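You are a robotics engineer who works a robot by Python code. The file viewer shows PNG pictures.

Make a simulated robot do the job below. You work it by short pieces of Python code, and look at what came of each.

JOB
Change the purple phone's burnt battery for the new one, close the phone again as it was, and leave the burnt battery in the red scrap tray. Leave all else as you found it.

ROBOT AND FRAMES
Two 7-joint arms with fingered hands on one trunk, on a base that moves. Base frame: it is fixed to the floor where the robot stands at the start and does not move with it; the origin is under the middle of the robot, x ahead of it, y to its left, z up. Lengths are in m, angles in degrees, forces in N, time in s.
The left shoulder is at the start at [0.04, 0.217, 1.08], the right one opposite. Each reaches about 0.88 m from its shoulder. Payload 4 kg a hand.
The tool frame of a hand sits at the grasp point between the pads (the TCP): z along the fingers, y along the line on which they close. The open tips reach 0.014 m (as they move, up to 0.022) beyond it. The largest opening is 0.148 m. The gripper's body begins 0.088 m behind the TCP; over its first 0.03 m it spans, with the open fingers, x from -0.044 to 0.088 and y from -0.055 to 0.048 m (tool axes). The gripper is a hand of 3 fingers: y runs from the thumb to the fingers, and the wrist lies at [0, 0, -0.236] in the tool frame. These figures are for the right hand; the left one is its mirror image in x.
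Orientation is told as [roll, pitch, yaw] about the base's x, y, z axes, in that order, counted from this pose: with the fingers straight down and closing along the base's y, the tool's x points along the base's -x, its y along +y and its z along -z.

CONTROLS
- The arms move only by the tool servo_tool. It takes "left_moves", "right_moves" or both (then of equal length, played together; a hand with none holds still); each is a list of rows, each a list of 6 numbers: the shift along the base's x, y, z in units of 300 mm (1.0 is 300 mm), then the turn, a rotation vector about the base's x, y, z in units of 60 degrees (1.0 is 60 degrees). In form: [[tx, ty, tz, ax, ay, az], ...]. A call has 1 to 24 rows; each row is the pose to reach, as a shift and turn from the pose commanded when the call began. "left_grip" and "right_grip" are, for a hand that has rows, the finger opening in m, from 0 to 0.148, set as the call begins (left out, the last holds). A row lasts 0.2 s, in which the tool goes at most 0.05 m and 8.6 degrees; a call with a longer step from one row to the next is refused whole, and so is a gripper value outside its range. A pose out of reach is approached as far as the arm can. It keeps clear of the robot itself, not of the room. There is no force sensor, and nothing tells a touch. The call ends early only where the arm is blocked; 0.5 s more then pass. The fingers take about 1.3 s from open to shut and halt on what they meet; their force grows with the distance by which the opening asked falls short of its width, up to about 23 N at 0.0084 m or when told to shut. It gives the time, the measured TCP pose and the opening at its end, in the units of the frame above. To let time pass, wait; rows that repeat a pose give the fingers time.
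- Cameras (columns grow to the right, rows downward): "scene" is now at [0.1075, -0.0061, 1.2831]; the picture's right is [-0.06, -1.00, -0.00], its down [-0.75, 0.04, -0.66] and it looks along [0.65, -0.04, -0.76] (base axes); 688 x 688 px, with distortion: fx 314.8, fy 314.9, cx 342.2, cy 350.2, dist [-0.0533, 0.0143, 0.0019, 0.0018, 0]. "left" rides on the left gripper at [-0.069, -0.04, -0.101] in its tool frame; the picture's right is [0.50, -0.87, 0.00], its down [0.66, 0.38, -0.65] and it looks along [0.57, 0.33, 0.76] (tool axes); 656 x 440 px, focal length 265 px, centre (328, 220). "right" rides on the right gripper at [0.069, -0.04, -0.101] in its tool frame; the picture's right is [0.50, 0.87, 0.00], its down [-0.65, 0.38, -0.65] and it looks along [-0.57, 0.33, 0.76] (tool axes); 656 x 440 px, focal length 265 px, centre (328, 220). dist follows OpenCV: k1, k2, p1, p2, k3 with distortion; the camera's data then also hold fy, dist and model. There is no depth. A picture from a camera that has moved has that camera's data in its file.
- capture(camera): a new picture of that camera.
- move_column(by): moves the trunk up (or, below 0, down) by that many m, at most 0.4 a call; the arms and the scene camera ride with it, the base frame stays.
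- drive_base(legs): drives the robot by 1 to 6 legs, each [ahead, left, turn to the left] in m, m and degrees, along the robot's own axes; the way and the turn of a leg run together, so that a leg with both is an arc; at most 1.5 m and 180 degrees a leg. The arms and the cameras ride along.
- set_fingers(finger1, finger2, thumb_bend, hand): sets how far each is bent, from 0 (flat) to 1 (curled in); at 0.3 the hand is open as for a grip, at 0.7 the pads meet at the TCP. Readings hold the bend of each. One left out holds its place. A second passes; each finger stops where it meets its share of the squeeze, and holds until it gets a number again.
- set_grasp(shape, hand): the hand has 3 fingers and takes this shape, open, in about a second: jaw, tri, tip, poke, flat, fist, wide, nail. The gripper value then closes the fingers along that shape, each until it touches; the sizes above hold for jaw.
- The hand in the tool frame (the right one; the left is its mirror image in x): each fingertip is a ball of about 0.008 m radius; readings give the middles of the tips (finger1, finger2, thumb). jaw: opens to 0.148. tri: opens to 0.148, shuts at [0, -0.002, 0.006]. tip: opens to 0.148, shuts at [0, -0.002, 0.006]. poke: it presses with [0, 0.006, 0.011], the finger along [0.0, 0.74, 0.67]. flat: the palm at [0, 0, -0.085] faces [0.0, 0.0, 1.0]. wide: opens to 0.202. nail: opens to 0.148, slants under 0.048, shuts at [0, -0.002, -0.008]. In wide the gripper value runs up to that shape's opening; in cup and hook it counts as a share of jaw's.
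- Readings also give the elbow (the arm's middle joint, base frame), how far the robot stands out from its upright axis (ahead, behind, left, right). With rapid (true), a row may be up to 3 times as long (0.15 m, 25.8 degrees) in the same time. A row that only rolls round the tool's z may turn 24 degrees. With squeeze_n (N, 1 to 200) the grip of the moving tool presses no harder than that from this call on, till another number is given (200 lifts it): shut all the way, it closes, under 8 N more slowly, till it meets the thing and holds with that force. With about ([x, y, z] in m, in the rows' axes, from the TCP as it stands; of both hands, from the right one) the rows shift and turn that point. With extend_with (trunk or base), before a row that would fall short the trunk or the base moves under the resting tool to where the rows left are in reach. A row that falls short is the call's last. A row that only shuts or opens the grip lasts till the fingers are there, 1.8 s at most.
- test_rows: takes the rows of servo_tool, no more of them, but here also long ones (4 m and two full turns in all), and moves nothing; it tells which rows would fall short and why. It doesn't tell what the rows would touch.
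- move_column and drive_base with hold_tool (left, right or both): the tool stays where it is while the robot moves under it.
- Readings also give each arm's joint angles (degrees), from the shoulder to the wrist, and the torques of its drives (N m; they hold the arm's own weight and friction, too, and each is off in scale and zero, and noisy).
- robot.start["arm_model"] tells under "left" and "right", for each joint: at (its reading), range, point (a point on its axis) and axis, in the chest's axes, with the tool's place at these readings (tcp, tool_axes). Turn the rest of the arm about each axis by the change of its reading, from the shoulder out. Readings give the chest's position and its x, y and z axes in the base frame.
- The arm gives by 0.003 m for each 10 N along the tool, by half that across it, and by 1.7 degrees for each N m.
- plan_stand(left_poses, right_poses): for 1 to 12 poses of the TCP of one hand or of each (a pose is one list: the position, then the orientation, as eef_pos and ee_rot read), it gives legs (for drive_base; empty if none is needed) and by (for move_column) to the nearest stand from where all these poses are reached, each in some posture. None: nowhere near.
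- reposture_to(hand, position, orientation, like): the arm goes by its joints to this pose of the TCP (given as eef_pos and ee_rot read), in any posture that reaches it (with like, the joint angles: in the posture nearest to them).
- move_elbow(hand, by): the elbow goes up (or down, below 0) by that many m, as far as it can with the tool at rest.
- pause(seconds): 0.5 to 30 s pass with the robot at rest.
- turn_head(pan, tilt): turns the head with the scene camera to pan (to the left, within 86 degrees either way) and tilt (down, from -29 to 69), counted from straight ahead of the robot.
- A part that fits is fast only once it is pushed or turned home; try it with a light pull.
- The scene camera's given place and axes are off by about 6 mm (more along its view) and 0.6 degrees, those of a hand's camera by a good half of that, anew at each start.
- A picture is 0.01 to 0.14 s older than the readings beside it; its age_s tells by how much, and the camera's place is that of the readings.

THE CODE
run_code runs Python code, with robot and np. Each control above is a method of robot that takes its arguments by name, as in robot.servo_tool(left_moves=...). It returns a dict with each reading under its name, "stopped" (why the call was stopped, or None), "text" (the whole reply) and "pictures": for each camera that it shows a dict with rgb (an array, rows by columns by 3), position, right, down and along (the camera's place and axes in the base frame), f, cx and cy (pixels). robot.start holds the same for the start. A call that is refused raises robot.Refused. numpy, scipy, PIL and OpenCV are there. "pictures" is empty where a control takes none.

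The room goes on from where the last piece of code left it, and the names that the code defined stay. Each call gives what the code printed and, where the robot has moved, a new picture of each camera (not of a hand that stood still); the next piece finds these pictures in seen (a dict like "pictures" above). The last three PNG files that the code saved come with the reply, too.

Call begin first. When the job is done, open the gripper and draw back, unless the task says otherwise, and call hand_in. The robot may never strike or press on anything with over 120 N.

Request:
begin()

```text
The code runs in /workdir/runs/start0.
time: 0.0
left_eef_pos: [0.5462, 0.1158, 0.9884]
left_ee_rot: [0.2, 0.2, 0.0]
left_grip_width: 0.1478
left_shape: jaw
left_bend: [0.3, 0.3, 0.3]
left_fingertips: [[-0.0711, 0.0407, 0.0059], [0.071, 0.0409, 0.0064], [0.0005, -0.0822, 0.0055]]
left_joint angles: [111.4, 23.3, -98.7, 80.8, -108.4, 113.9, -71.0]
left_joint torques: [13.03, -1.56, 8.1, -2.82, -0.02, -0.14, 0.01]
left_elbow: [0.3657, 0.3331, 1.2019]
right_eef_pos: [0.4089, -0.3252, 0.9991]
right_ee_rot: [0.2, 0.1, 0.0]
right_grip_width: 0.1481
right_shape: jaw
right_bend: [0.3, 0.3, 0.3]
right_fingertips: [[0.0716, 0.0415, 0.0063], [-0.0711, 0.0411, 0.006], [-0.0004, -0.0819, 0.0057]]
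right_joint angles: [105.1, 61.2, -78.8, 113.3, -127.2, 140.2, 91.5]
right_joint torques: [17.23, -5.2, 3.22, -0.41, -0.12, 0.09, 0.07]
right_elbow: [0.2338, -0.5229, 1.1411]
trunk travel left (down, up): [-0.25, 0.256]
robot x, y, heading: [-0.0009, 0.0014, -0.1]
stands out: [0.641, 0.276, 0.405, 0.595]
chest position: [0.0048, -0.0005, 1.0793]
chest axes: [[1.0, 0.0, -0.0045], [0.0, 1.0, 0.001], [0.0045, -0.001, 1.0]]
head pan, tilt: [-3.3, 48.8]
at 0 s; pictures: scene, right, left
```

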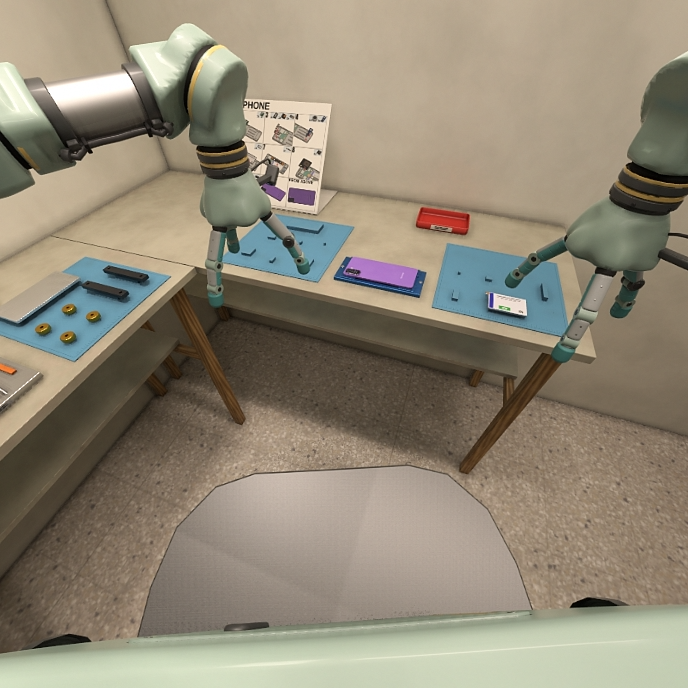

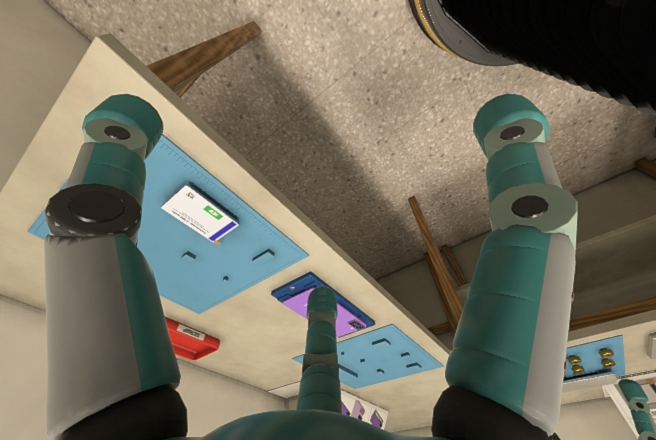

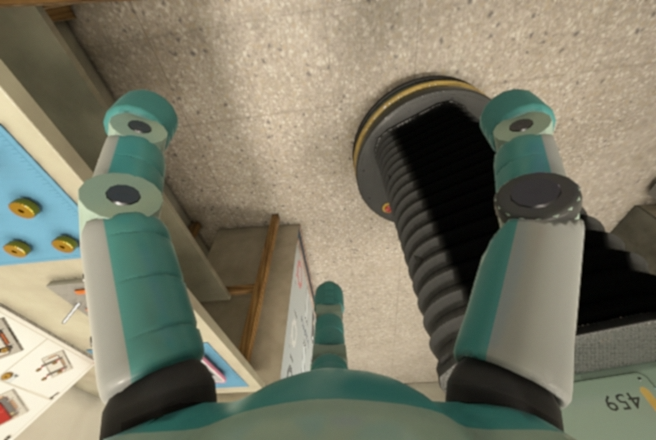

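```python
import numpy as np, cv2
from PIL import Image
s=robot.start
print(s.keys())
for k,v in s['pictures'].items():
    print(k,{a:(b if a!='rgb' else b.shape) for a,b in v.items()})
print(s['arm_model'])
def crop(img,box,scale,name):
    im=Image.fromarray(img).crop(box); im=im.resize((int(im.width*scale),int(im.height*scale)),Image.LANCZOS); im.save(name)
crop(s['pictures']['scene']['rgb'],(200,80,600,360),3,'a.png')
```

```text
dict_keys(['stopped', 'text', 'time', 'left_eef_pos', 'left_ee_rot', 'left_grip_width', 'left_shape', 'left_bend', 'left_fingertips', 'left_joint angles', 'left_joint torques', 'left_elbow', 'right_eef_pos', 'right_ee_rot', 'right_grip_width', 'right_shape', 'right_bend', 'right_fingertips', 'right_joint angles', 'right_joint torques', 'right_elbow', 'trunk travel left (down, up)', 'robot x, y, heading', 'stands out', 'chest position', 'chest axes', 'head pan, tilt', 'pictures', 'arm_model'])
scene {'position': array([ 0.1075, -0.0061,  1.2831]), 'right': array([-5.830e-02, -9.983e-01, -8.000e-04]), 'down': array([-0.7542,  0.0445, -0.6552]), 'along': array([ 0.6541, -0.0376, -0.7555]), 'f': 314.8, 'cx': 342.2, 'cy': 350.2, 'fy': 314.9, 'dist': array([-0.0533,  0.0143,  0.0019,  0.0018,  0.    ]), 'model': 'radial', 'age_s': 0.043, 'rgb': (688, 688, 3)}
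right {'position': array([ 0.3404, -0.3647,  1.1001]), 'right': array([-0.4989,  0.8667,  0.001 ]), 'down': array([0.6565, 0.3772, 0.6533]), 'along': array([ 0.5658,  0.3265, -0.7572]), 'f': 265.2, 'cx': 328.0, 'cy': 220.0, 'age_s': 0.04, 'rgb': (440, 656, 3)}
left {'position': array([0.6148, 0.079 , 1.0911]), 'right': array([-0.5001, -0.866 , -0.0009]), 'down': array([-0.6549,  0.3776,  0.6547]), 'along': array([-0.5666,  0.3279, -0.7559]), 'f': 265.2, 'cx': 328.0, 'cy': 220.0, 'age_s': 0.029, 'rgb': (440, 656, 3)}
{'left': {'at': [111.37, 23.3, -98.69, 80.78, -108.39, 113.88, -70.99], 'range': [[-66.0, 170.0], [-23.0, 147.0], [-147.0, 147.0], [2.0, 144.0], [-164.0, 164.0], [-164.0, 164.0], [-172.0, 172.0]], 'point': [[0.0352, 0.1475, 0.0008], [0.0352, 0.2177, 0.0008], [0.1287, 0.2611, 0.0378], [0.3596, 0.335, 0.1244], [0.4318, 0.2771, 0.1396], [0.5358, 0.1198, 0.1507], [0.5363, 0.1197, 0.0957]], 'axis': [[0.0, -1.0, 0.001], [-0.3686, 0.001, 0.9296], [-0.8538, -0.3959, -0.3381], [0.3088, 0.1378, -0.9411], [-0.5505, 0.8327, -0.0587], [0.2776, 0.8195, 0.5014], [-0.0079, 0.0012, 1.0]], 'slides': [False, False, False, False, False, False, False], 'tcp': [0.5377, 0.1195, -0.0849], 'tool_axes': [[-1.0, -0.0006, -0.0079], [-0.0006, 1.0, -0.0012], [0.0079, -0.0012, -1.0]]}, 'right': {'at': [105.12, 61.23, -78.82, 113.3, -127.17, 140.25, 91.51], 'range': [[-66.0, 170.0], [-23.0, 147.0], [-147.0, 147.0], [2.0, 144.0], [-164.0, 164.0], [-164.0, 164.0], [-172.0, 172.0]], 'point': [[0.0352, -0.1453, 0.0011], [0.0352, -0.2154, 0.0012], [0.086, -0.3115, 0.0153], [0.2281, -0.5213, 0.0606], [0.2973, -0.4705, 0.0984], [0.3975, -0.323, 0.1607], [0.398, -0.323, 0.1057]], 'axis': [[0.0, -1.0, 0.001], [0.2652, -0.001, -0.9642], [0.4641, -0.8764, 0.1286], [-0.424, -0.0924, 0.9009], [0.5307, 0.7808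, 0.3298], [-0.0191, 0.8652, -0.501], [0.0078, -0.0008, -1.0]], 'slides': [False, False, False, False, False, False, False], 'tcp': [0.3994, -0.3232, -0.0749], 'tool_axes': [[-1.0, -0.0002, -0.0078], [-0.0002, 1.0, -0.0008], [0.0078, -0.0008, -1.0]]}}
at 0 s; pictures: a.png
```

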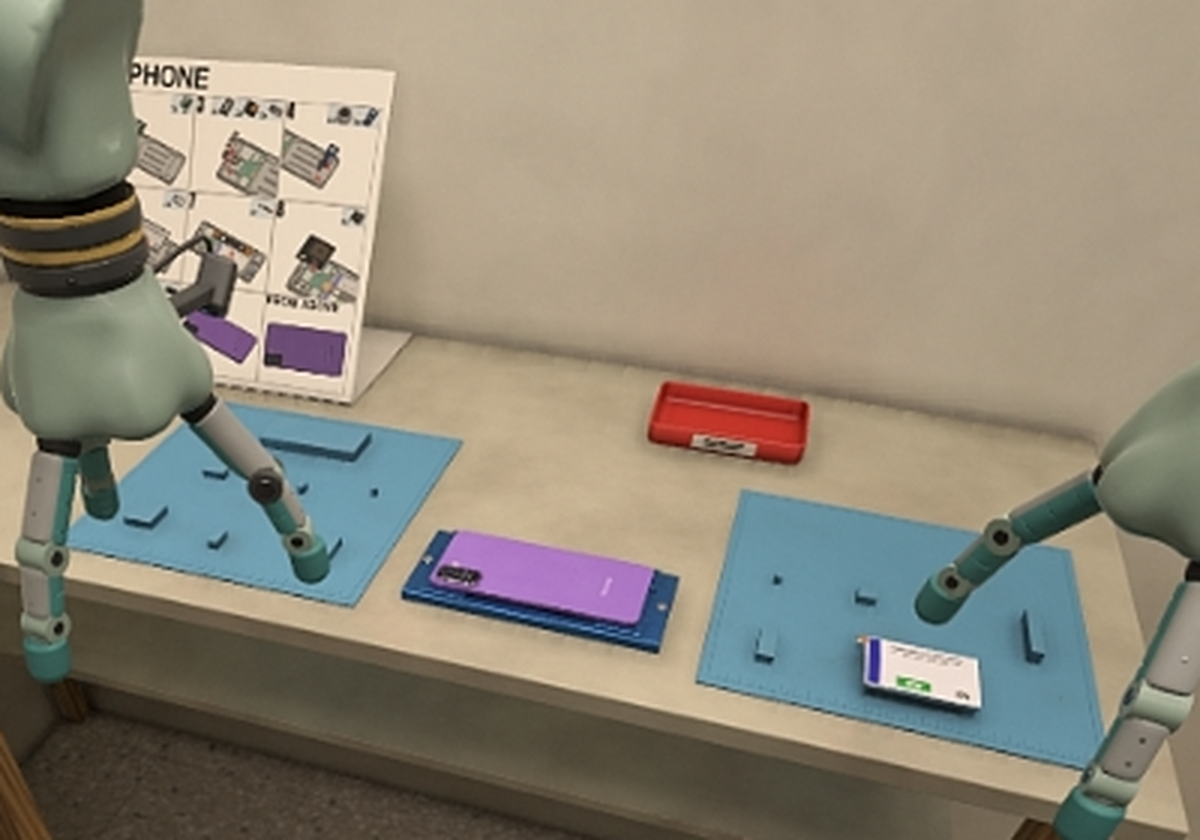

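```python
from scipy.spatial.transform import Rotation as Rot
import time
np.set_printoptions(precision=4,suppress=True,linewidth=150)
def ray(p,uv):
    fy=p.get('fy',p['f'])
    K=np.array([[p['f'],0,p['cx']],[0,fy,p['cy']],[0,0,1.]])
    if 'dist' in p:
        x,y=cv2.undistortPoints(np.array([[uv]],float),K,np.array(p['dist']))[0,0]
    else:
        x=(uv[0]-p['cx'])/p['f'];y=(uv[1]-p['cy'])/fy
    d=np.array(p['right'])*x+np.array(p['down'])*y+np.array(p['along'])
    return np.array(p['position']),d/np.linalg.norm(d)
def onz(p,uv,z):
    o,d=ray(p,uv); return o+d*(z-o[2])/d[2]
def proj(p,X):
    X=np.atleast_2d(np.array(X,float))-p['position']
    c=np.stack([X@p['right'],X@p['down'],X@p['along']],1)
    K=np.array([[p['f'],0,p['cx']],[0,p.get('fy',p['f']),p['cy']],[0,0,1.]])
    uv,_=cv2.projectPoints(c,np.zeros(3),np.zeros(3),K,np.array(p.get('dist',np.zeros(5)),float))
    return uv[:,0]
def tri(obs):
    A=np.zeros((3,3));b=np.zeros(3)
    for p,uv in obs:
        o,d=ray(p,uv);M=np.eye(3)-np.outer(d,d);A+=M;b+=M@o
    X=np.linalg.solve(A,b)
    return X,[np.round(proj(p,X)[0]-uv,1) for p,uv in obs]
P=s['pictures']
print(tri([(P['scene'],(432.5,307.5)),(P['right'],(307.5,255))]))
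print(tri([(P['scene'],(447,243.5)),(P['right'],(199,313))]))
print(tri([(P['scene'],(595,360)),(P['right'],(100,34))]))
print(tri([(P['scene'],(526.5,315.5)),(P['right'],(186,184))]))
```

```text
(array([ 0.6249, -0.2368,  0.8205]), [array([-0.1, -1.1]), array([ 0.4, -1.5])])
(array([ 0.8865, -0.345 ,  0.8212]), [array([ 0.1, -0.3]), array([ 0.2, -0.5])])
(array([ 0.4658, -0.5292,  0.8092]), [array([-1.2, -0.9]), array([-1.4, -3.5])])
(array([ 0.5713, -0.4237,  0.8356]), [array([-0.1, -0.5]), array([ 0.2, -1. ])])
at 0 s; pictures: none, as the robot has not moved
```

```python
sc=P['scene']
for n,uv in dict(edgeL=(196,266),edgeR=(595,358),backR=(567,228),backL=(168,170),phone=(381,274),tray=(443,226),newbat=(507,306),guideR=(317,214),guideL=(245,205),lmat_nr=(318,281),lmat_fr=(354,226),lmat_nl=(222,262),t2a=(196,268),t2b=(0,450)).items():
    print(n,onz(sc,uv,0.82))
r=robot.turn_head(pan=20,tilt=35)
crop(r['pictures']['scene']['rgb'],(0,0,688,688),1.5,'a.png')
```

```text
edgeL [0.8204 0.3334 0.82  ]
edgeR [ 0.4602 -0.5213  0.82  ]
backR [ 0.9654 -0.7463  0.82  ]
backL [1.544  0.6381 0.82  ]
phone [ 0.7524 -0.1396  0.82  ]
tray [ 0.9869 -0.3617  0.82  ]
newbat [ 0.6186 -0.4068  0.82  ]
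guideR [1.0857 0.0178 0.82  ]
guideL [1.1717 0.2592 0.82  ]
lmat_nr [0.7331 0.0164 0.82  ]
lmat_fr [ 0.9996 -0.093   0.82  ]
lmat_nl [0.8332 0.2681 0.82  ]
t2a [0.8112 0.3311 0.82  ]
t2b [0.3323 0.5288 0.82  ]
Traceback (most recent call last):
  File "code3", line 6, in <module>
    crop(r['pictures']['scene']['rgb'],(0,0,688,688),1.5,'a.png')
         ~~~~~~~~~~~~~^^^^^^^^^
KeyError: 'scene'
at 1 s; pictures: scene
```

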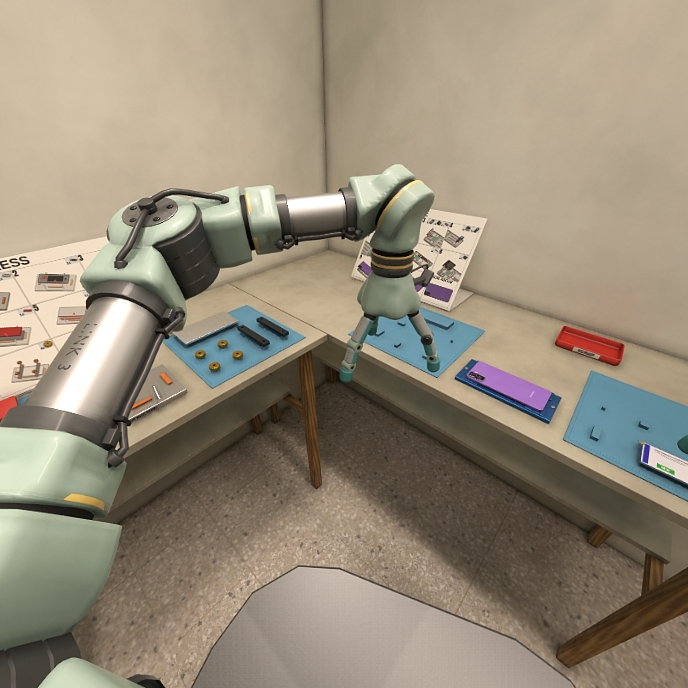

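```python
r=robot.drive_base(legs=[[0,0,-22.8],[0.27,0.15,0]])
print(r['text'])
r=robot.turn_head(pan=0,tilt=45)
```

```text
time: 5.1
left_eef_pos: [0.8476, -0.0559, 0.988]
left_ee_rot: [0.1, 0.2, -22.3]
left_grip_width: 0.1478
left_shape: jaw
left_bend: [0.3, 0.3, 0.3]
left_fingertips: [[-0.0711, 0.0407, 0.0059], [0.071, 0.0409, 0.0064], [0.0005, -0.0822, 0.0055]]
left_joint angles: [111.3, 23.2, -98.8, 80.5, -108.4, 113.9, -71.2]
left_joint torques: [13.35, -0.41, 8.4, -1.48, 0.01, -0.1, 0.08]
left_elbow: [0.7624, 0.2133, 1.2044]
right_eef_pos: [0.5518, -0.4128, 0.9993]
right_ee_rot: [0.1, 0.2, -22.2]
right_grip_width: 0.1481
right_shape: jaw
right_bend: [0.3, 0.3, 0.3]
right_fingertips: [[0.0716, 0.0415, 0.0063], [-0.0711, 0.0411, 0.006], [-0.0004, -0.0819, 0.0057]]
right_joint angles: [105.1, 61.1, -78.9, 113.1, -127.2, 140.2, 91.4]
right_joint torques: [17.52, -3.84, 3.31, -0.08, -0.07, 0.17, 0.08]
right_elbow: [0.3136, -0.5308, 1.1376]
trunk travel left (down, up): [-0.25, 0.256]
robot x, y, heading: [0.2974, 0.0427, -22.1]
stands out: [0.643, 0.276, 0.404, 0.594]
chest position: [0.3017, 0.0395, 1.0788]
chest axes: [[0.9251, -0.3797, -0.0054], [0.3797, 0.9251, 0.0006], [0.0047, -0.0026, 1.0]]
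head pan, tilt: [20.1, 35.0]
at 6 s; pictures: scene, right, left
```

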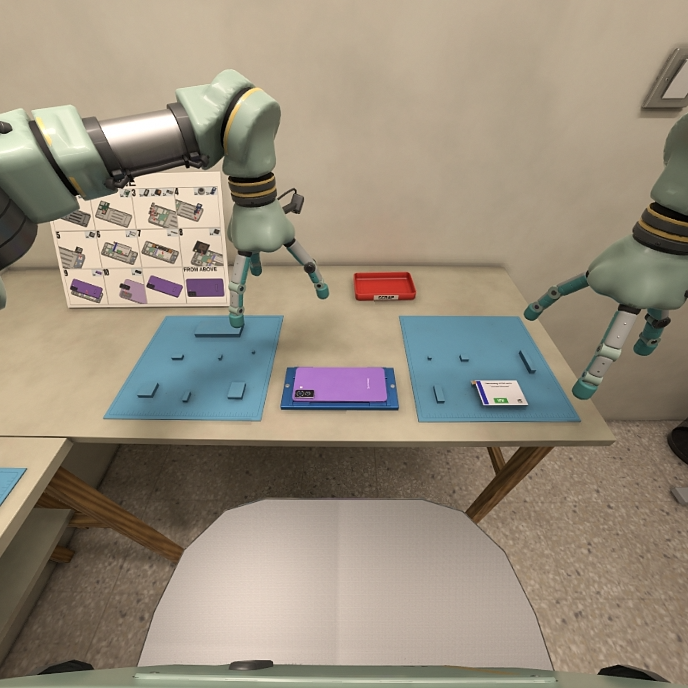

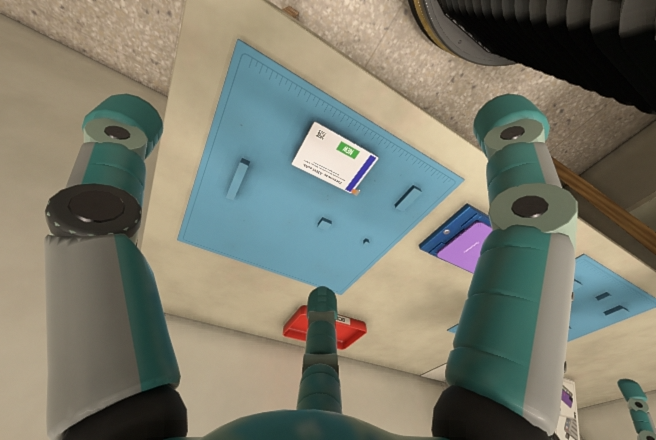

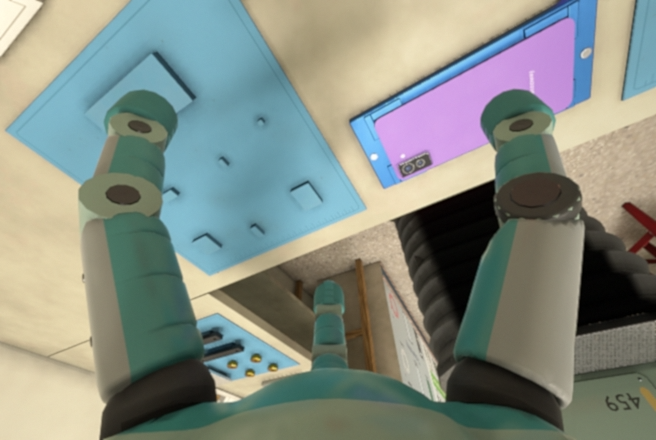

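```python
sc2=seen['scene']; rc2=seen['right']; lc2=seen['left']
for n,o in dict(rmat_nl=[(sc,(432.5,307.5)),(sc2,(418.5,421.5)),(rc2,(464,179)),(P['right'],(307.5,255))],
   rmat_fl=[(sc,(447,243.5)),(sc2,(399.7,316.5)),(rc2,(342,293.5)),(P['right'],(199,313))],
   rmat_nr=[(sc2,(580.5,421)),(rc2,(239,39))],
   lmat_nr=[(sc,(318,281.5)),(sc2,(259.7,420)),(lc2,(366,209))],
   lmat_nl=[(sc2,(103.5,418.5)),(lc2,(209,274))],
   lmat_fl=[(sc2,(166.5,316)),(lc2,(6,130))],
   ).items():
    print(n,tri(o))
crop(sc2['rgb'],(40,160,250,320),5,'a.png')
crop(sc2['rgb'],(260,340,420,430),7,'b.png')
```

```text
rmat_nl (array([ 0.6231, -0.2352,  0.8208]), [array([-0.5, -0.6]), array([ 0.5, -2.1]), array([-0.5, -0.9]), array([ 1.8, -1.7])])
rmat_fl (array([ 0.8803, -0.3431,  0.8236]), [array([0.2, 0.1]), array([ 0.1, -0.9]), array([-0.5, -0. ]), array([ 1.5, -0.6])])
rmat_nr (array([ 0.5131, -0.4963,  0.82  ]), [array([-1.2, -1.1]), array([-0.4, -3.4])])
lmat_nr (array([0.7264, 0.0187, 0.8226]), [array([-1. ,  0.3]), array([ 0.3, -1. ]), array([ 1.2, -0.6])])
lmat_nl (array([0.8351, 0.2813, 0.8183]), [array([-0.1, -0.1]), array([ 0.1, -0.1])])
lmat_fl (array([1.091 , 0.1689, 0.8246]), [array([-0. , -0.1]), array([ 0.2, -0. ])])
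at 6 s; pictures: a.png, b.png
```

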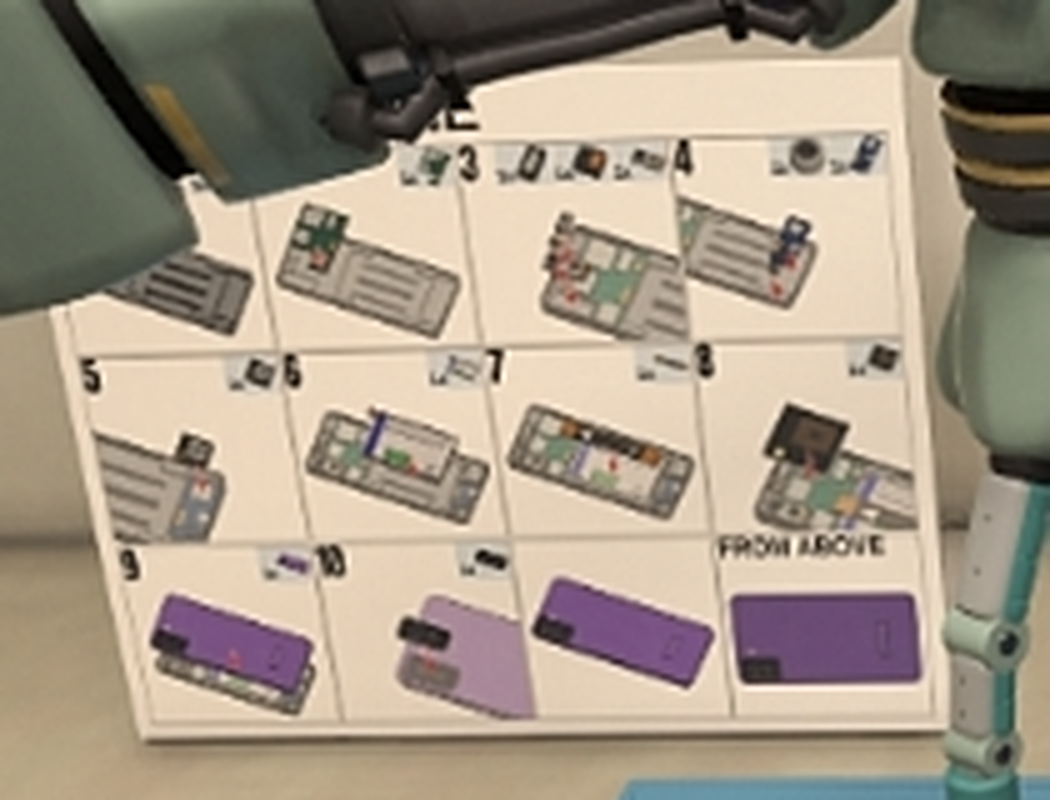

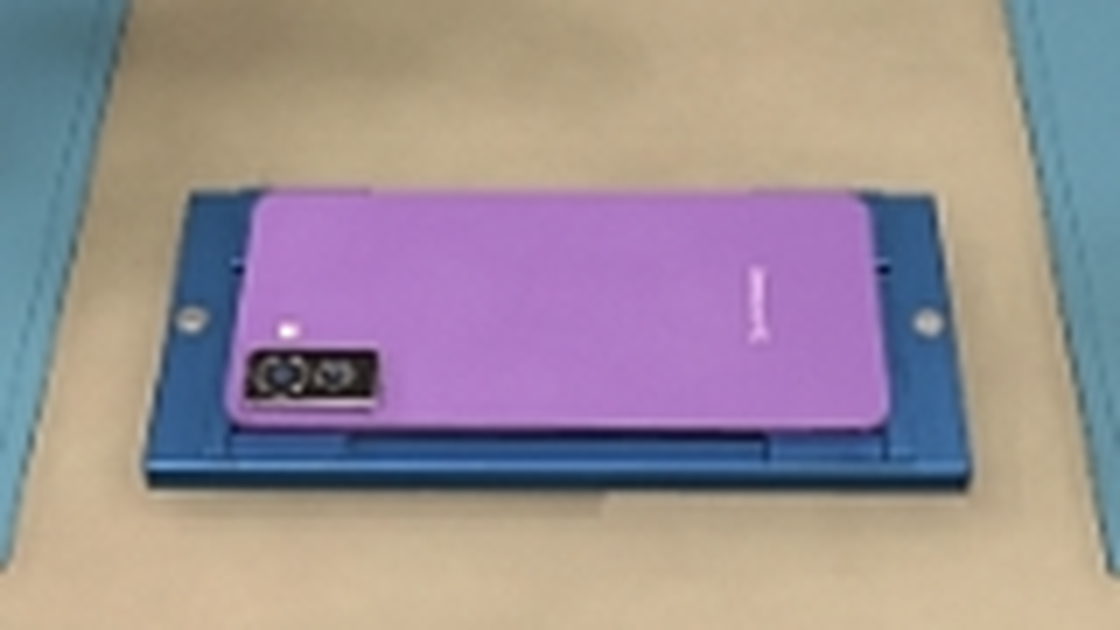

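```python
TH=-22.55
ORG=np.array([0.2974,0.0427,0.0])
RT=Rot.from_euler('z',TH,degrees=True).as_matrix()
def T2B(p): return ORG+RT@np.array(p,float)
def B2T(p): return RT.T@(np.array(p,float)-ORG)
R0=np.diag([-1.,1,-1])
def rpy2R(e): return Rot.from_euler('xyz',e,degrees=True).as_matrix()@R0
def R2rpy(R): return Rot.from_matrix(R@R0).as_euler('xyz',degrees=True)
def camT(p):
    q=dict(p); q['position']=B2T(p['position'])
    for k in ('right','down','along'): q[k]=RT.T@np.array(p[k])
    return q
last={}
def upd(r):
    last.update({k:v for k,v in r.items() if k!='pictures'}); return r
def meas(h):
    return B2T(last[h+'_eef_pos']), RT.T@rpy2R(last[h+'_ee_rot'])
cmd={}
def sync(h): cmd[h]=meas(h)
upd(robot.pause(seconds=0.5)); sync('left'); sync('right')
def Rd(yaw=0,pitch=0,roll=0): return rpy2R([roll,pitch,yaw])
def mkrows(h,wps,step=0.04,astep=7.5,hold=0):
    p0,Ra=cmd[h]; rows=[]; pc,Rc=p0,Ra
    for p,R in wps:
        p=np.array(p,float) if p is not None else pc
        R=Rc if R is None else R
        rv=Rot.from_matrix(R@Rc.T).as_rotvec()
        n=max(1,int(np.ceil(np.linalg.norm(p-pc)/step-1e-6)),int(np.ceil(np.degrees(np.linalg.norm(rv))/astep-1e-6)))
        for i in range(1,n+1):
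            rows.append((pc+(p-pc)*i/n, Rot.from_rotvec(rv*i/n).as_matrix()@Rc))
        pc,Rc=p,R
    rows+= [rows[-1]]*hold
    return rows
def enc(h,poses):
    p0,Ra=cmd[h]
    return [list(map(float,np.r_[RT@(p-p0)/0.3, RT@Rot.from_matrix(R@Ra.T).as_rotvec()/np.radians(60)])) for p,R in poses]
def stat(h):
    p,R=meas(h); pc,Rc=cmd[h]
    print(h,'t=%.1f'%last['time'],'pos',p,'rpy',np.round(R2rpy(R),1),'err mm',np.round((p-pc)*1000,1),'deg',np.round(np.degrees(Rot.from_matrix(R@Rc.T).as_rotvec()),1),'w',last[h+'_grip_width'],'stopped',last.get('stopped'))
def path(h,wps,grip=None,step=0.04,astep=7.5,hold=0,quiet=False,**kw):
    poses=mkrows(h,wps,step,astep,hold)
    while poses:
        ch,poses=poses[:24],poses[24:]
        a={h+'_moves':enc(h,ch)}
        if grip is not None: a[h+'_grip']=float(grip)
        r=upd(robot.servo_tool(**a,**kw))
        cmd[h]=ch[-1]
        if r['stopped']:
            print('STOPPED',r['stopped']); print(r['text'][:600]); stat(h); sync(h); return r
    if not quiet: stat(h)
    return r
def go(h,p=None,R=None,**kw): return path(h,[(p,R)],**kw)
def rel(h,d,**kw): return go(h,cmd[h][0]+np.array(d,float),**kw)
def test(h,wps):
    poses=[(np.array(p,float),R) for p,R in wps]
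    r=robot.test_rows(**{h+'_moves':enc(h,poses)}); print(r['text'])
def cap(c):
    r=upd(robot.capture(camera=c)); return camT(r['pictures'][c])
CAM={}
for h in('left','right'):
    p,R=meas(h); c=camT(seen[h])
    CAM[h]=(R.T@(c['position']-p), R.T@np.stack([c['right'],c['down'],c['along']],1))
    print(h,CAM[h])
def campose(h,pos,target,up):
    al=np.array(target,float)-pos; al/=np.linalg.norm(al)
    rt=np.cross(al,up); rt/=np.linalg.norm(rt); dn=np.cross(al,rt)
    R=np.stack([rt,dn,al],1)@CAM[h][1].T
    R=Rot.from_matrix(R).as_matrix()
    return np.array(pos)-R@CAM[h][0],R
s2=camT(sc2); s1=camT(sc)
print('guide BR',tri([(s1,(317,214)),(s2,(229.5,307))]),'TR',tri([(s1,(333,104)),(s2,(219.5,171.5))]), 'BL',onz(s2,(68,308),0.82))
for n,uv in dict(phone=(340,385),tray=(384,287),newbat=(501,393),edge=(340,442),back=(340,265)).items(): print(n,onz(s2,uv,0.825))
stat('left');stat('right')
```

```text
left (array([-0.0678, -0.0398, -0.1016]), array([[ 0.5009,  0.6554,  0.5652],
       [-0.8655,  0.3786,  0.328 ],
       [ 0.001 , -0.6534,  0.757 ]]))
right (array([ 0.0681, -0.0389, -0.099 ]), array([[ 0.4993, -0.6564, -0.5657],
       [ 0.8664,  0.377 ,  0.3273],
       [-0.0014, -0.6536,  0.7569]]))
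guide BR (array([0.6993, 0.2651, 0.8395]), [array([-0.9, -0. ]), array([ 1.1, -0.2])]) TR (array([0.8624, 0.2695, 1.0886]), [array([-1.2,  0.2]), array([ 1.5, -0.4])]) BL [0.7251 0.6997 0.82  ]
phone [0.4788 0.0051 0.825 ]
tray [ 0.8024 -0.1059  0.825 ]
newbat [ 0.4609 -0.292   0.825 ]
edge [0.362  0.0039 0.825 ]
back [0.913  0.0096 0.825 ]
left t=6.8 pos [0.5462 0.1199 0.9886] rpy [0.1 0.1 0.3] err mm [0. 0. 0.] deg [0. 0. 0.] w 0.1478 stopped None
right t=6.8 pos [ 0.4097 -0.3241  1.0007] rpy [0.1 0.1 0.3] err mm [0. 0. 0.] deg [0. 0. 0.] w 0.1481 stopped None
at 7 s; pictures: scene
```

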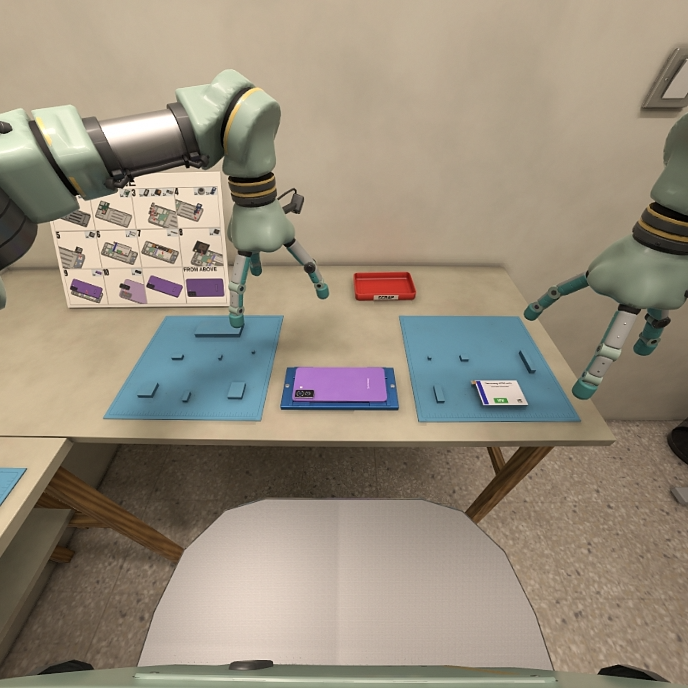

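```python
test('left',[((0.40,0.30,1.03),Rd(0)),((0.27,0.45,1.03),Rd(0))])
gc=np.array([0.785,0.44,0.93])
pp,RR=campose('right',gc+np.array([-0.20,-0.07,0.14]),gc+np.array([0,0,0.05]),[0,0,-1])
print(pp,R2rpy(RR))
test('right',[((0.45,-0.1,1.03),Rd(0)),(pp,RR)])
```

```text
every row is in reach
left fingertips at the last pose, as now bent (base frame): [[0.799, 0.366, 1.025], [0.668, 0.42, 1.025], [0.687, 0.28, 1.025]]
[0.6929 0.4073 1.0157] [ 13.7208 -22.5136 -13.4249]
right hand would fall short: row 2 (row 2: the arm would meet the other arm; short by 0.401 m and 20.0 degrees; no clear posture reaches the last pose from here; it does with the base 0.212 m ahead and 0.212 to the left; with extend_with the robot looks for a place from which the rows are in reach)
right fingertips at the last pose, as now bent (base frame): [[1.063, 0.227, 0.992], [1.169, 0.15, 1.047], [1.055, 0.086, 0.992]]
at 7 s; pictures: scene
```

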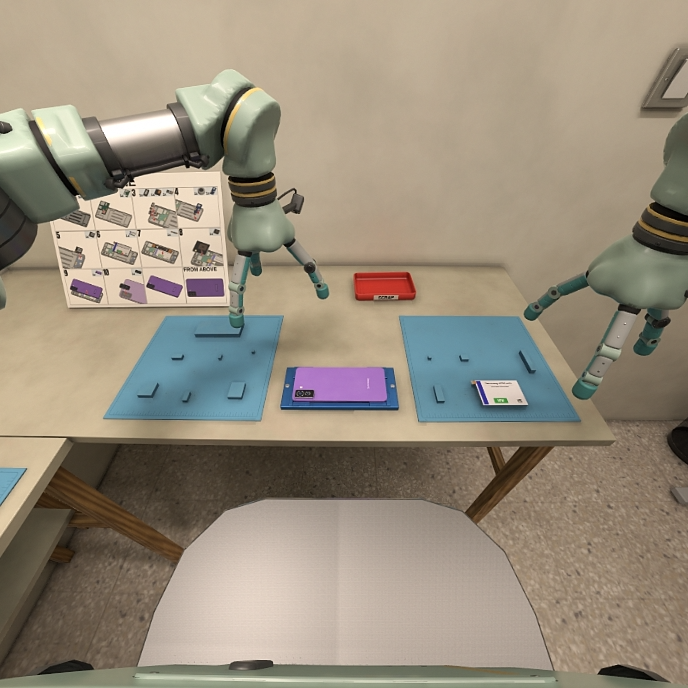

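```python
path('left',[((0.40,0.30,1.03),Rd(0)),((0.27,0.45,1.03),Rd(0))])
for off in ([-0.20,-0.07,0.14],[-0.22,-0.14,0.12],[-0.22,-0.2,0.12]):
    pp,RR=campose('right',gc+np.array(off),gc+np.array([0,0,0.03]),[0,0,-1])
    print(pp,R2rpy(RR))
    test('right',[((0.45,-0.1,1.03),Rd(0)),(pp,RR)])
print(last['left_joint angles'])
```

```text
left t=10.1 pos [0.2716 0.4479 1.0327] rpy [0.  0.1 0.2] err mm [ 1.6 -2.1  2.7] deg [-0.   0.1  0.2] w 0.1478 stopped None
[0.6886 0.4058 1.0071] [ 11.1982 -18.7739 -12.5349]
right hand would fall short: row 2 (row 2: joint 2 at its end (1 is at the shoulder); short by 0.258 m and 11.0 degrees; no clear posture reaches the last pose from here; it does with the base 0.212 m ahead and 0.212 to the left; with extend_with the robot looks for a place from which the rows are in reach)
right fingertips at the last pose, as now bent (base frame): [[1.057, 0.228, 0.986], [1.167, 0.15, 1.032], [1.048, 0.086, 0.987]]
[0.6645 0.3628 1.0038] [ 16.1044 -25.8371  -1.2204]
right hand would fall short: row 2 (row 2: joint 2 at its end (1 is at the shoulder); short by 0.17 m and 10.0 degrees; no clear posture reaches the last pose from here; it does with the base 0.141 m ahead and 0.141 to the left; with extend_with the robot looks for a place from which the rows are in reach)
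right fingertips at the last pose, as now bent (base frame): [[1.005, 0.189, 0.978], [1.122, 0.137, 1.04], [1.03, 0.049, 0.978]]
[0.6536 0.3199 1.0083] [ 17.4821 -27.6611   7.9619]
right hand would fall short: row 2 (row 2: joint 2 at its end (1 is at the shoulder); short by 0.104 m and 8.0 degrees; no clear posture reaches the last pose from here; it does with the base 0.071 m ahead and 0.071 to the left and the trunk moved by 0.15; with extend_with the robot looks for a place from which the rows are in reach)
right fingertips at the last pose, as now bent (base frame): [[0.97, 0.145, 0.981], [1.091, 0.113, 1.047], [1.017, 0.011, 0.982]]
[167.4, 85.5, -130.2, 121.0, -140.6, 165.6, -125.9]
at 10 s; pictures: scene, left
```

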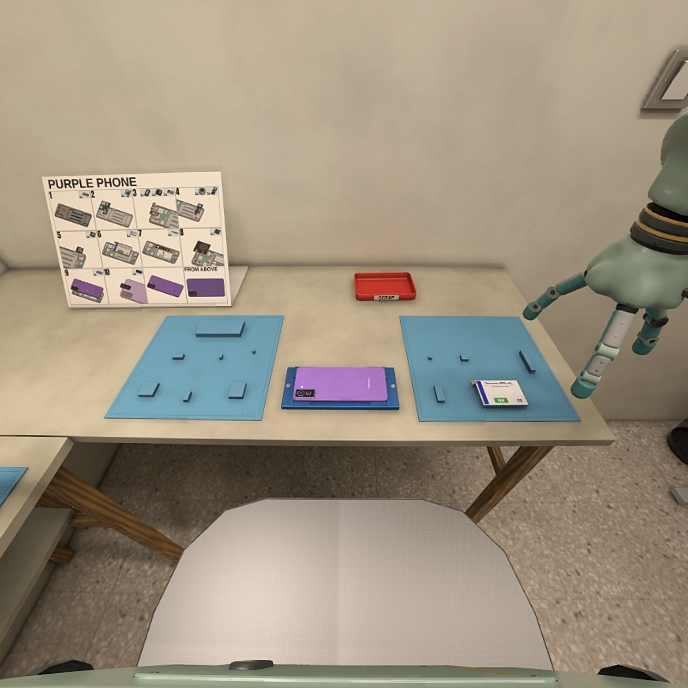

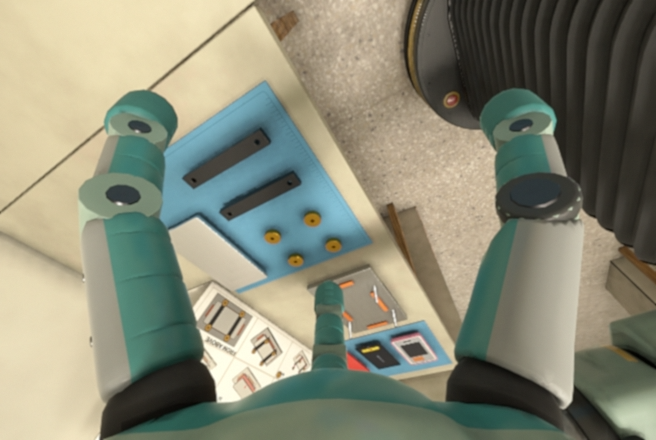

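```python
r=upd(robot.move_column(by=0.12,hold_tool='both')); print(r['stopped'],r['left_joint angles'],r['right_joint angles'],r['chest position'])
sync('left');sync('right')
for off in ([-0.20,-0.03,0.12],[-0.18,-0.1,0.11]):
  for h in('left','right'):
    pp,RR=campose(h,gc+np.array(off),gc+np.array([0,0,0.02]),[0,0,1])
    print(h,pp,R2rpy(RR))
    test(h,[((0.45,0.35 if h=='left' else -0.1,1.05),Rd(0)),(pp,RR)])
```

```text
None [164.2, 99.4, -140.7, 130.6, -143.3, 149.9, -113.8] [85.3, 64.2, -76.7, 119.6, -129.6, 122.5, 103.0] [0.2997, 0.0404, 1.1996]
left [0.7017 0.4279 0.9993] [-117.3045  -56.9365  121.8681]
left hand would fall short: row 2 (row 2: joint 5 at its end (1 is at the shoulder); short by 0.114 m and 47.0 degrees; another posture of the arm reaches the last pose; with extend_with the robot looks for a place from which the rows are in reach)
left fingertips at the last pose, as now bent (base frame): [[1.12, 0.239, 1.044], [1.133, 0.163, 0.925], [1.086, 0.101, 1.044]]
right [0.6992 0.4276 0.9988] [-117.3964   57.0387   75.1162]
right hand would fall short: row 2 (row 2: joint 2, 5 at its end (1 is at the shoulder); short by 0.375 m and 107.0 degrees; no clear posture reaches the last pose from here; it does with the base 0.0 m ahead and 0.2 to the left and the trunk moved by -0.3; with extend_with the robot looks for a place from which the rows are in reach)
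right fingertips at the last pose, as now bent (base frame): [[1.084, 0.101, 1.043], [1.131, 0.163, 0.924], [1.118, 0.239, 1.043]]
left [0.71   0.3988 0.9949] [-121.7192  -55.7864  146.0681]
left hand would fall short: row 2 (row 2: joint 5 at its end (1 is at the shoulder); short by 0.141 m and 62.0 degrees; another posture of the arm reaches the last pose; with extend_with the robot looks for a place from which the rows are in reach)
left fingertips at the last pose, as now bent (base frame): [[1.09, 0.209, 1.039], [1.134, 0.143, 0.922], [1.106, 0.067, 1.039]]
right [0.7078 0.3976 0.9943] [-121.8197   55.885    91.9523]
right hand would fall short: row 2 (row 2: joint 2, 5 at its end (1 is at the shoulder); short by 0.337 m and 107.0 degrees; no clear posture reaches the last pose from here; it does with the base 0.071 m ahead and 0.071 to the left and the trunk moved by -0.3; with extend_with the robot looks for a place from which the rows are in reach)
right fingertips at the last pose, as now bent (base frame): [[1.104, 0.067, 1.038], [1.132, 0.142, 0.921], [1.087, 0.208, 1.038]]
at 13 s; pictures: scene
```

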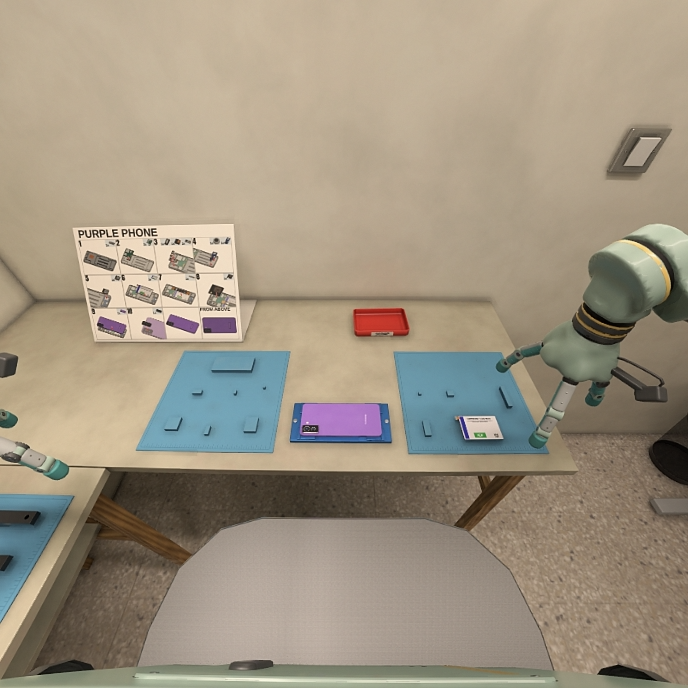

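```python
def repost(h,p,R,like=None):
    a=dict(hand=h,position=list(map(float,T2B(p))),orientation=list(map(float,R2rpy(RT@R))))
    if like is not None: a['like']=list(like)
    r=upd(robot.reposture_to(**a)); 
    if r['stopped']: print('STOP',r['stopped']); sync(h)
    else: cmd[h]=(np.array(p,float),R)
    stat(h); print(last[h+'_joint angles']); return r
go('left',(0.45,0.36,1.08),Rd(0))
pp,RR=campose('left',gc+np.array([-0.22,-0.03,0.13]),gc+np.array([0,0,0.02]),[0,0,1])
repost('left',(0.52,0.40,1.08),RR)
test('left',[(pp,RR)])
```

```text
left t=15.2 pos [0.4503 0.3592 1.0821] rpy [ 0.   0.1 -0.3] err mm [ 0.3 -0.8  2.1] deg [ 0.   0.1 -0.2] w 0.1478 stopped None
Traceback (most recent call last):
  File "code10", line 11, in <module>
    repost('left',(0.52,0.40,1.08),RR)
    ~~~~~~^^^^^^^^^^^^^^^^^^^^^^^^^^^^
  File "code10", line 5, in repost
    r=upd(robot.reposture_to(**a));
          ~~~~~~~~~~~~~~~~~~^^^^^
Refused: it found no way there; nothing moved
at 15 s; pictures: scene, left
```

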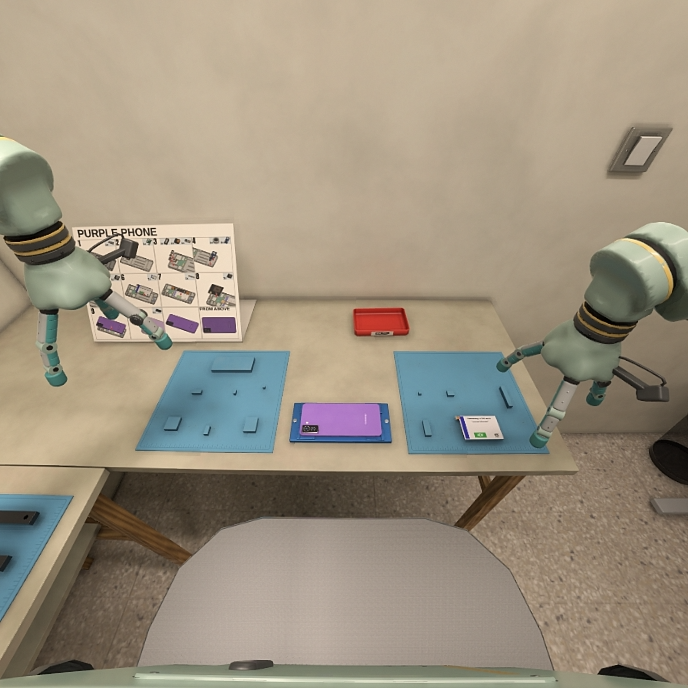

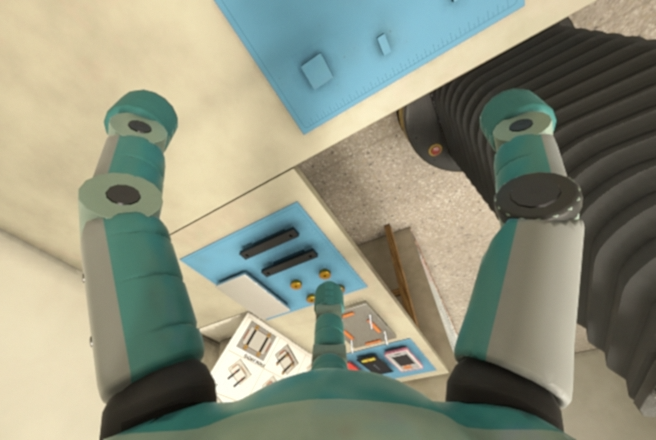

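```python
print(last['left_joint angles'])
pp,RR=campose('left',gc+np.array([-0.21,-0.0,0.15]),gc+np.array([0,0,0.03]),[0,0,-1])
print(pp,R2rpy(RR))
W=[((0.5,0.38,1.06),Rd(70)),((0.52,0.40,1.05),Rd(140)),((0.55,0.42,1.04),Rd(200)),(pp,RR)]
test('left',W)
```

```text
[129.8, 57.8, -123.2, 103.6, -103.6, 105.6, -84.5]
[0.683  0.4396 1.0104] [   9.9853   16.7784 -148.4523]
left hand would fall short: row 3, 4 (row 3: joint 7 at its end (1 is at the shoulder); short by 0.011 m and 88.0 degrees; another posture of the arm reaches the last pose; with extend_with the robot looks for a place from which the rows are in reach)
left fingertips at the last pose, as now bent (base frame): [[1.034, 0.136, 0.994], [1.168, 0.156, 1.035], [1.088, 0.267, 0.995]]
at 15 s; pictures: scene
```

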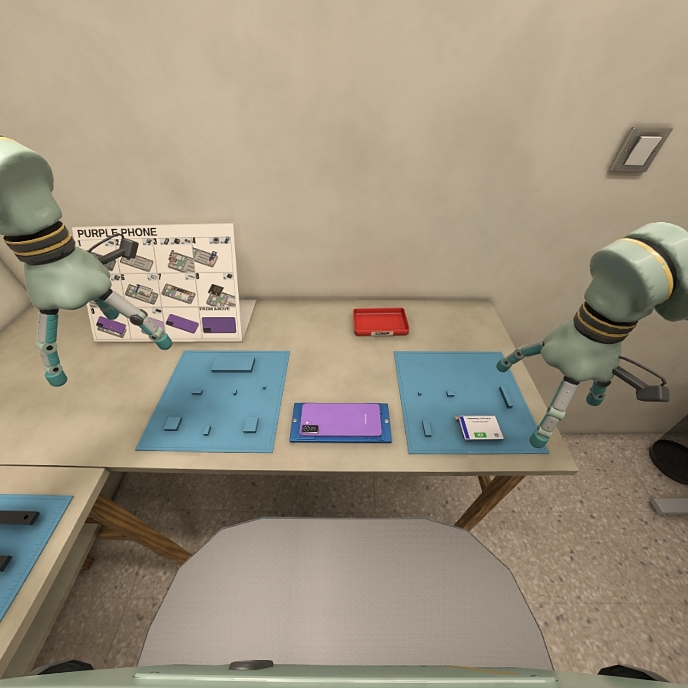

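```python
test('left',W[:2])
path('left',W[:2]); print(last['left_joint angles'])
test('left',W[2:])
```

```text
every row is in reach
left fingertips at the last pose, as now bent (base frame): [[0.86, 0.257, 1.047], [0.925, 0.131, 1.047], [1.002, 0.25, 1.047]]
left t=19.8 pos [0.519  0.3996 1.053 ] rpy [  0.1   0.2 140. ] err mm [-1.  -0.4  3. ] deg [-0.2 -0.1  0. ] w 0.1478 stopped None
[114.5, 55.0, -111.9, 84.9, -111.2, 108.9, 42.0]
every row is in reach
left fingertips at the last pose, as now bent (base frame): [[1.034, 0.136, 0.994], [1.168, 0.156, 1.035], [1.088, 0.267, 0.995]]
at 20 s; pictures: scene, left
```

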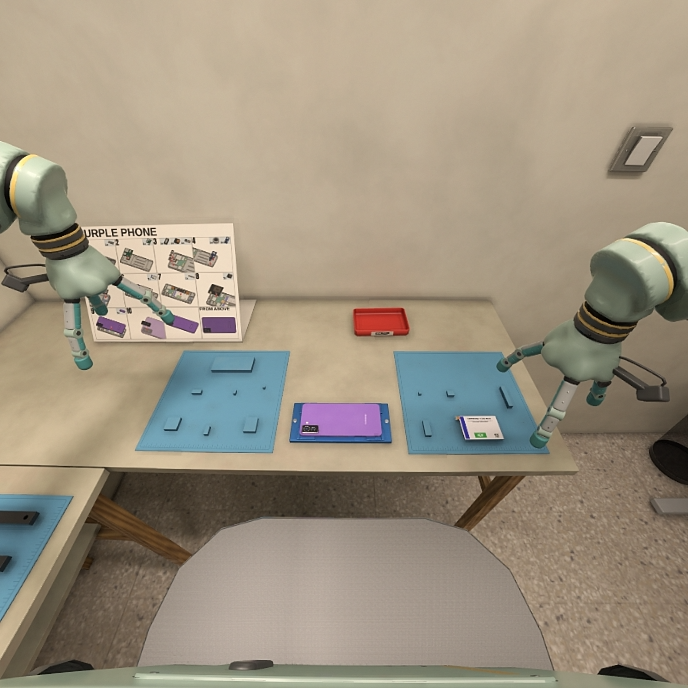

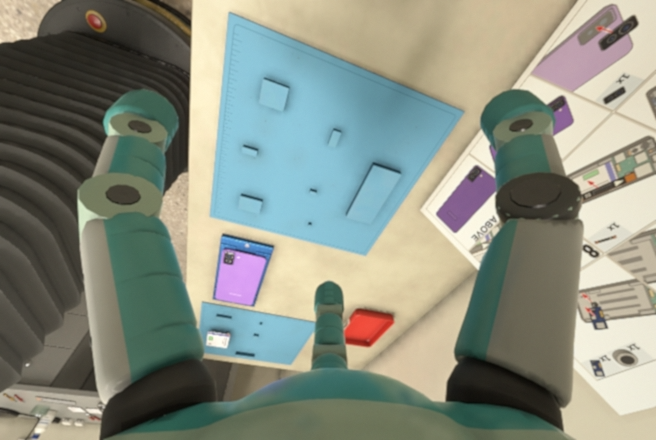

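```python
path('left',[W[2],(pp-np.array([0.015,0,0]),RR)])
g1=cap('left')
Image.fromarray(g1['rgb'][::-1,::-1]).resize((1312,880),Image.LANCZOS).save('a.png')
```

```text
left t=22.8 pos [0.6667 0.4395 1.0114] rpy [   9.8   16.4 -148.7] err mm [-1.2 -0.1  1. ] deg [-0.   0.4 -0.2] w 0.1478 stopped None
at 23 s; pictures: scene, left, a.png
```

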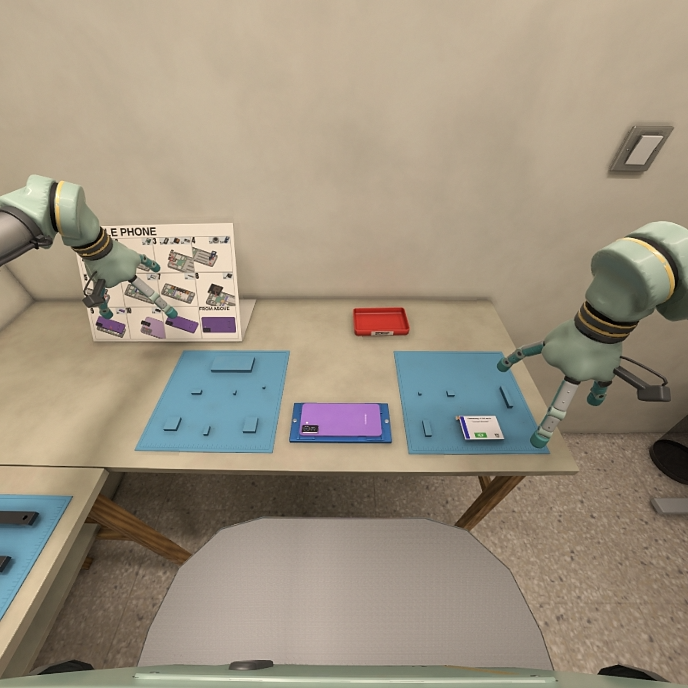

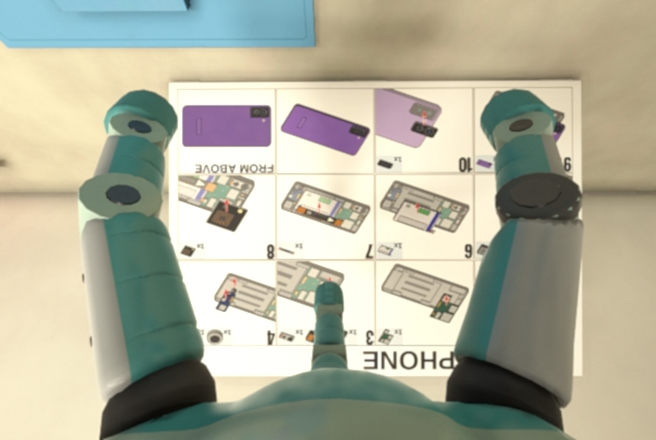

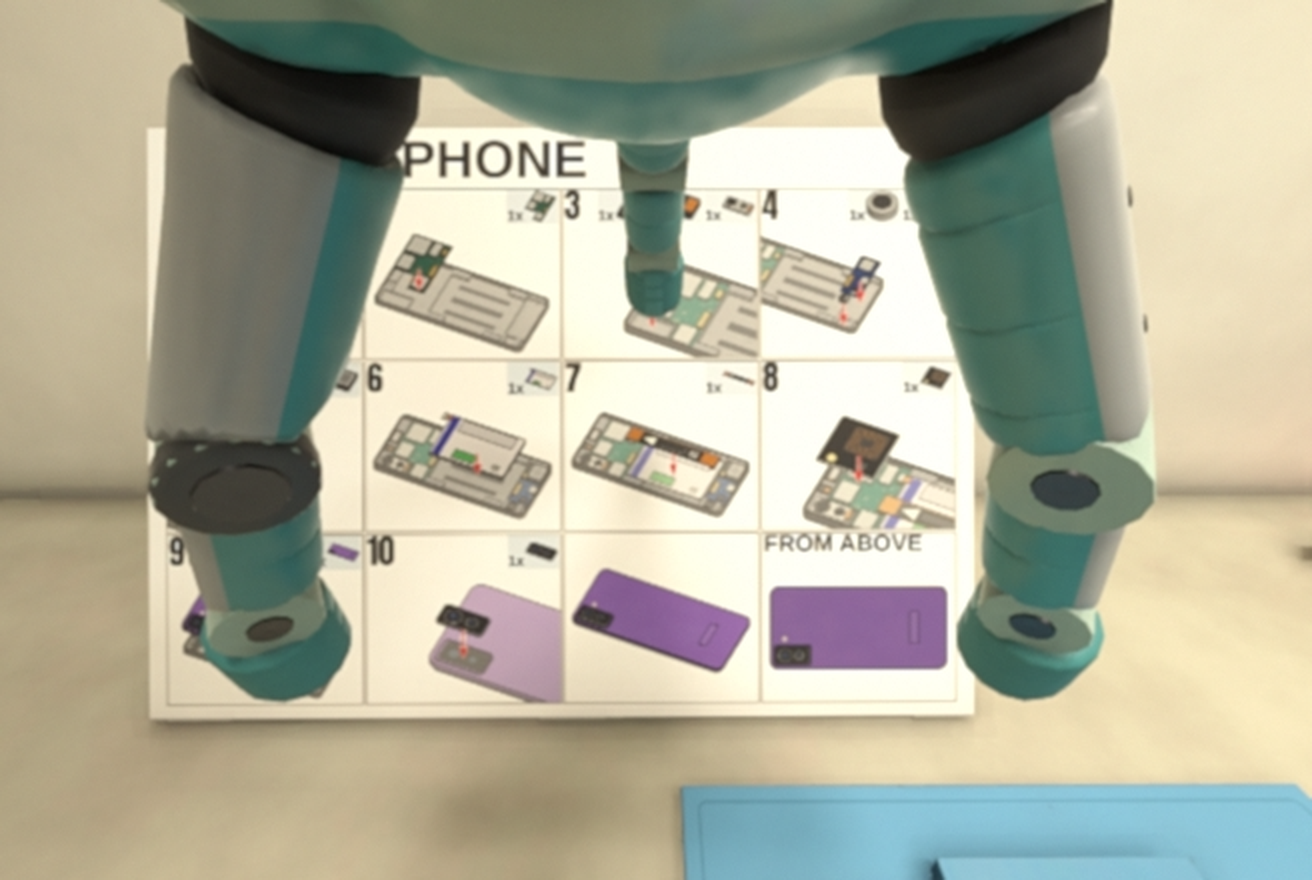

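```python
im=g1['rgb'][::-1,::-1].copy()
crop(im,(175,175,485,360),4.5,'a.png')
s3=camT(seen['scene'])
print(tri([(g1,(168.5,81)),(s3,(243.5,342)),(s2,(229.5,307))]),tri([(g1,(581,80)),(s3,(94,341.5)),(s2,(68,308))]),tri([(g1,(582,376)),(camT(robot.start['pictures']['scene']),(0,0))][:1]+[(s3,(73,227))]))
```

```text
(array([0.7216, 0.2742, 0.8215]), [array([-0.3, -0.2]), array([-1.5, -0.1]), array([1.6, 0.1])]) (array([0.721 , 0.6944, 0.8234]), [array([-0.9,  0. ]), array([-0.4,  0.1]), array([ 0.2, -0.1])]) (array([0.8718, 0.6932, 1.0832]), [array([-2.4, -0.3]), array([-0.8,  0.1])])
at 23 s; pictures: a.png
```

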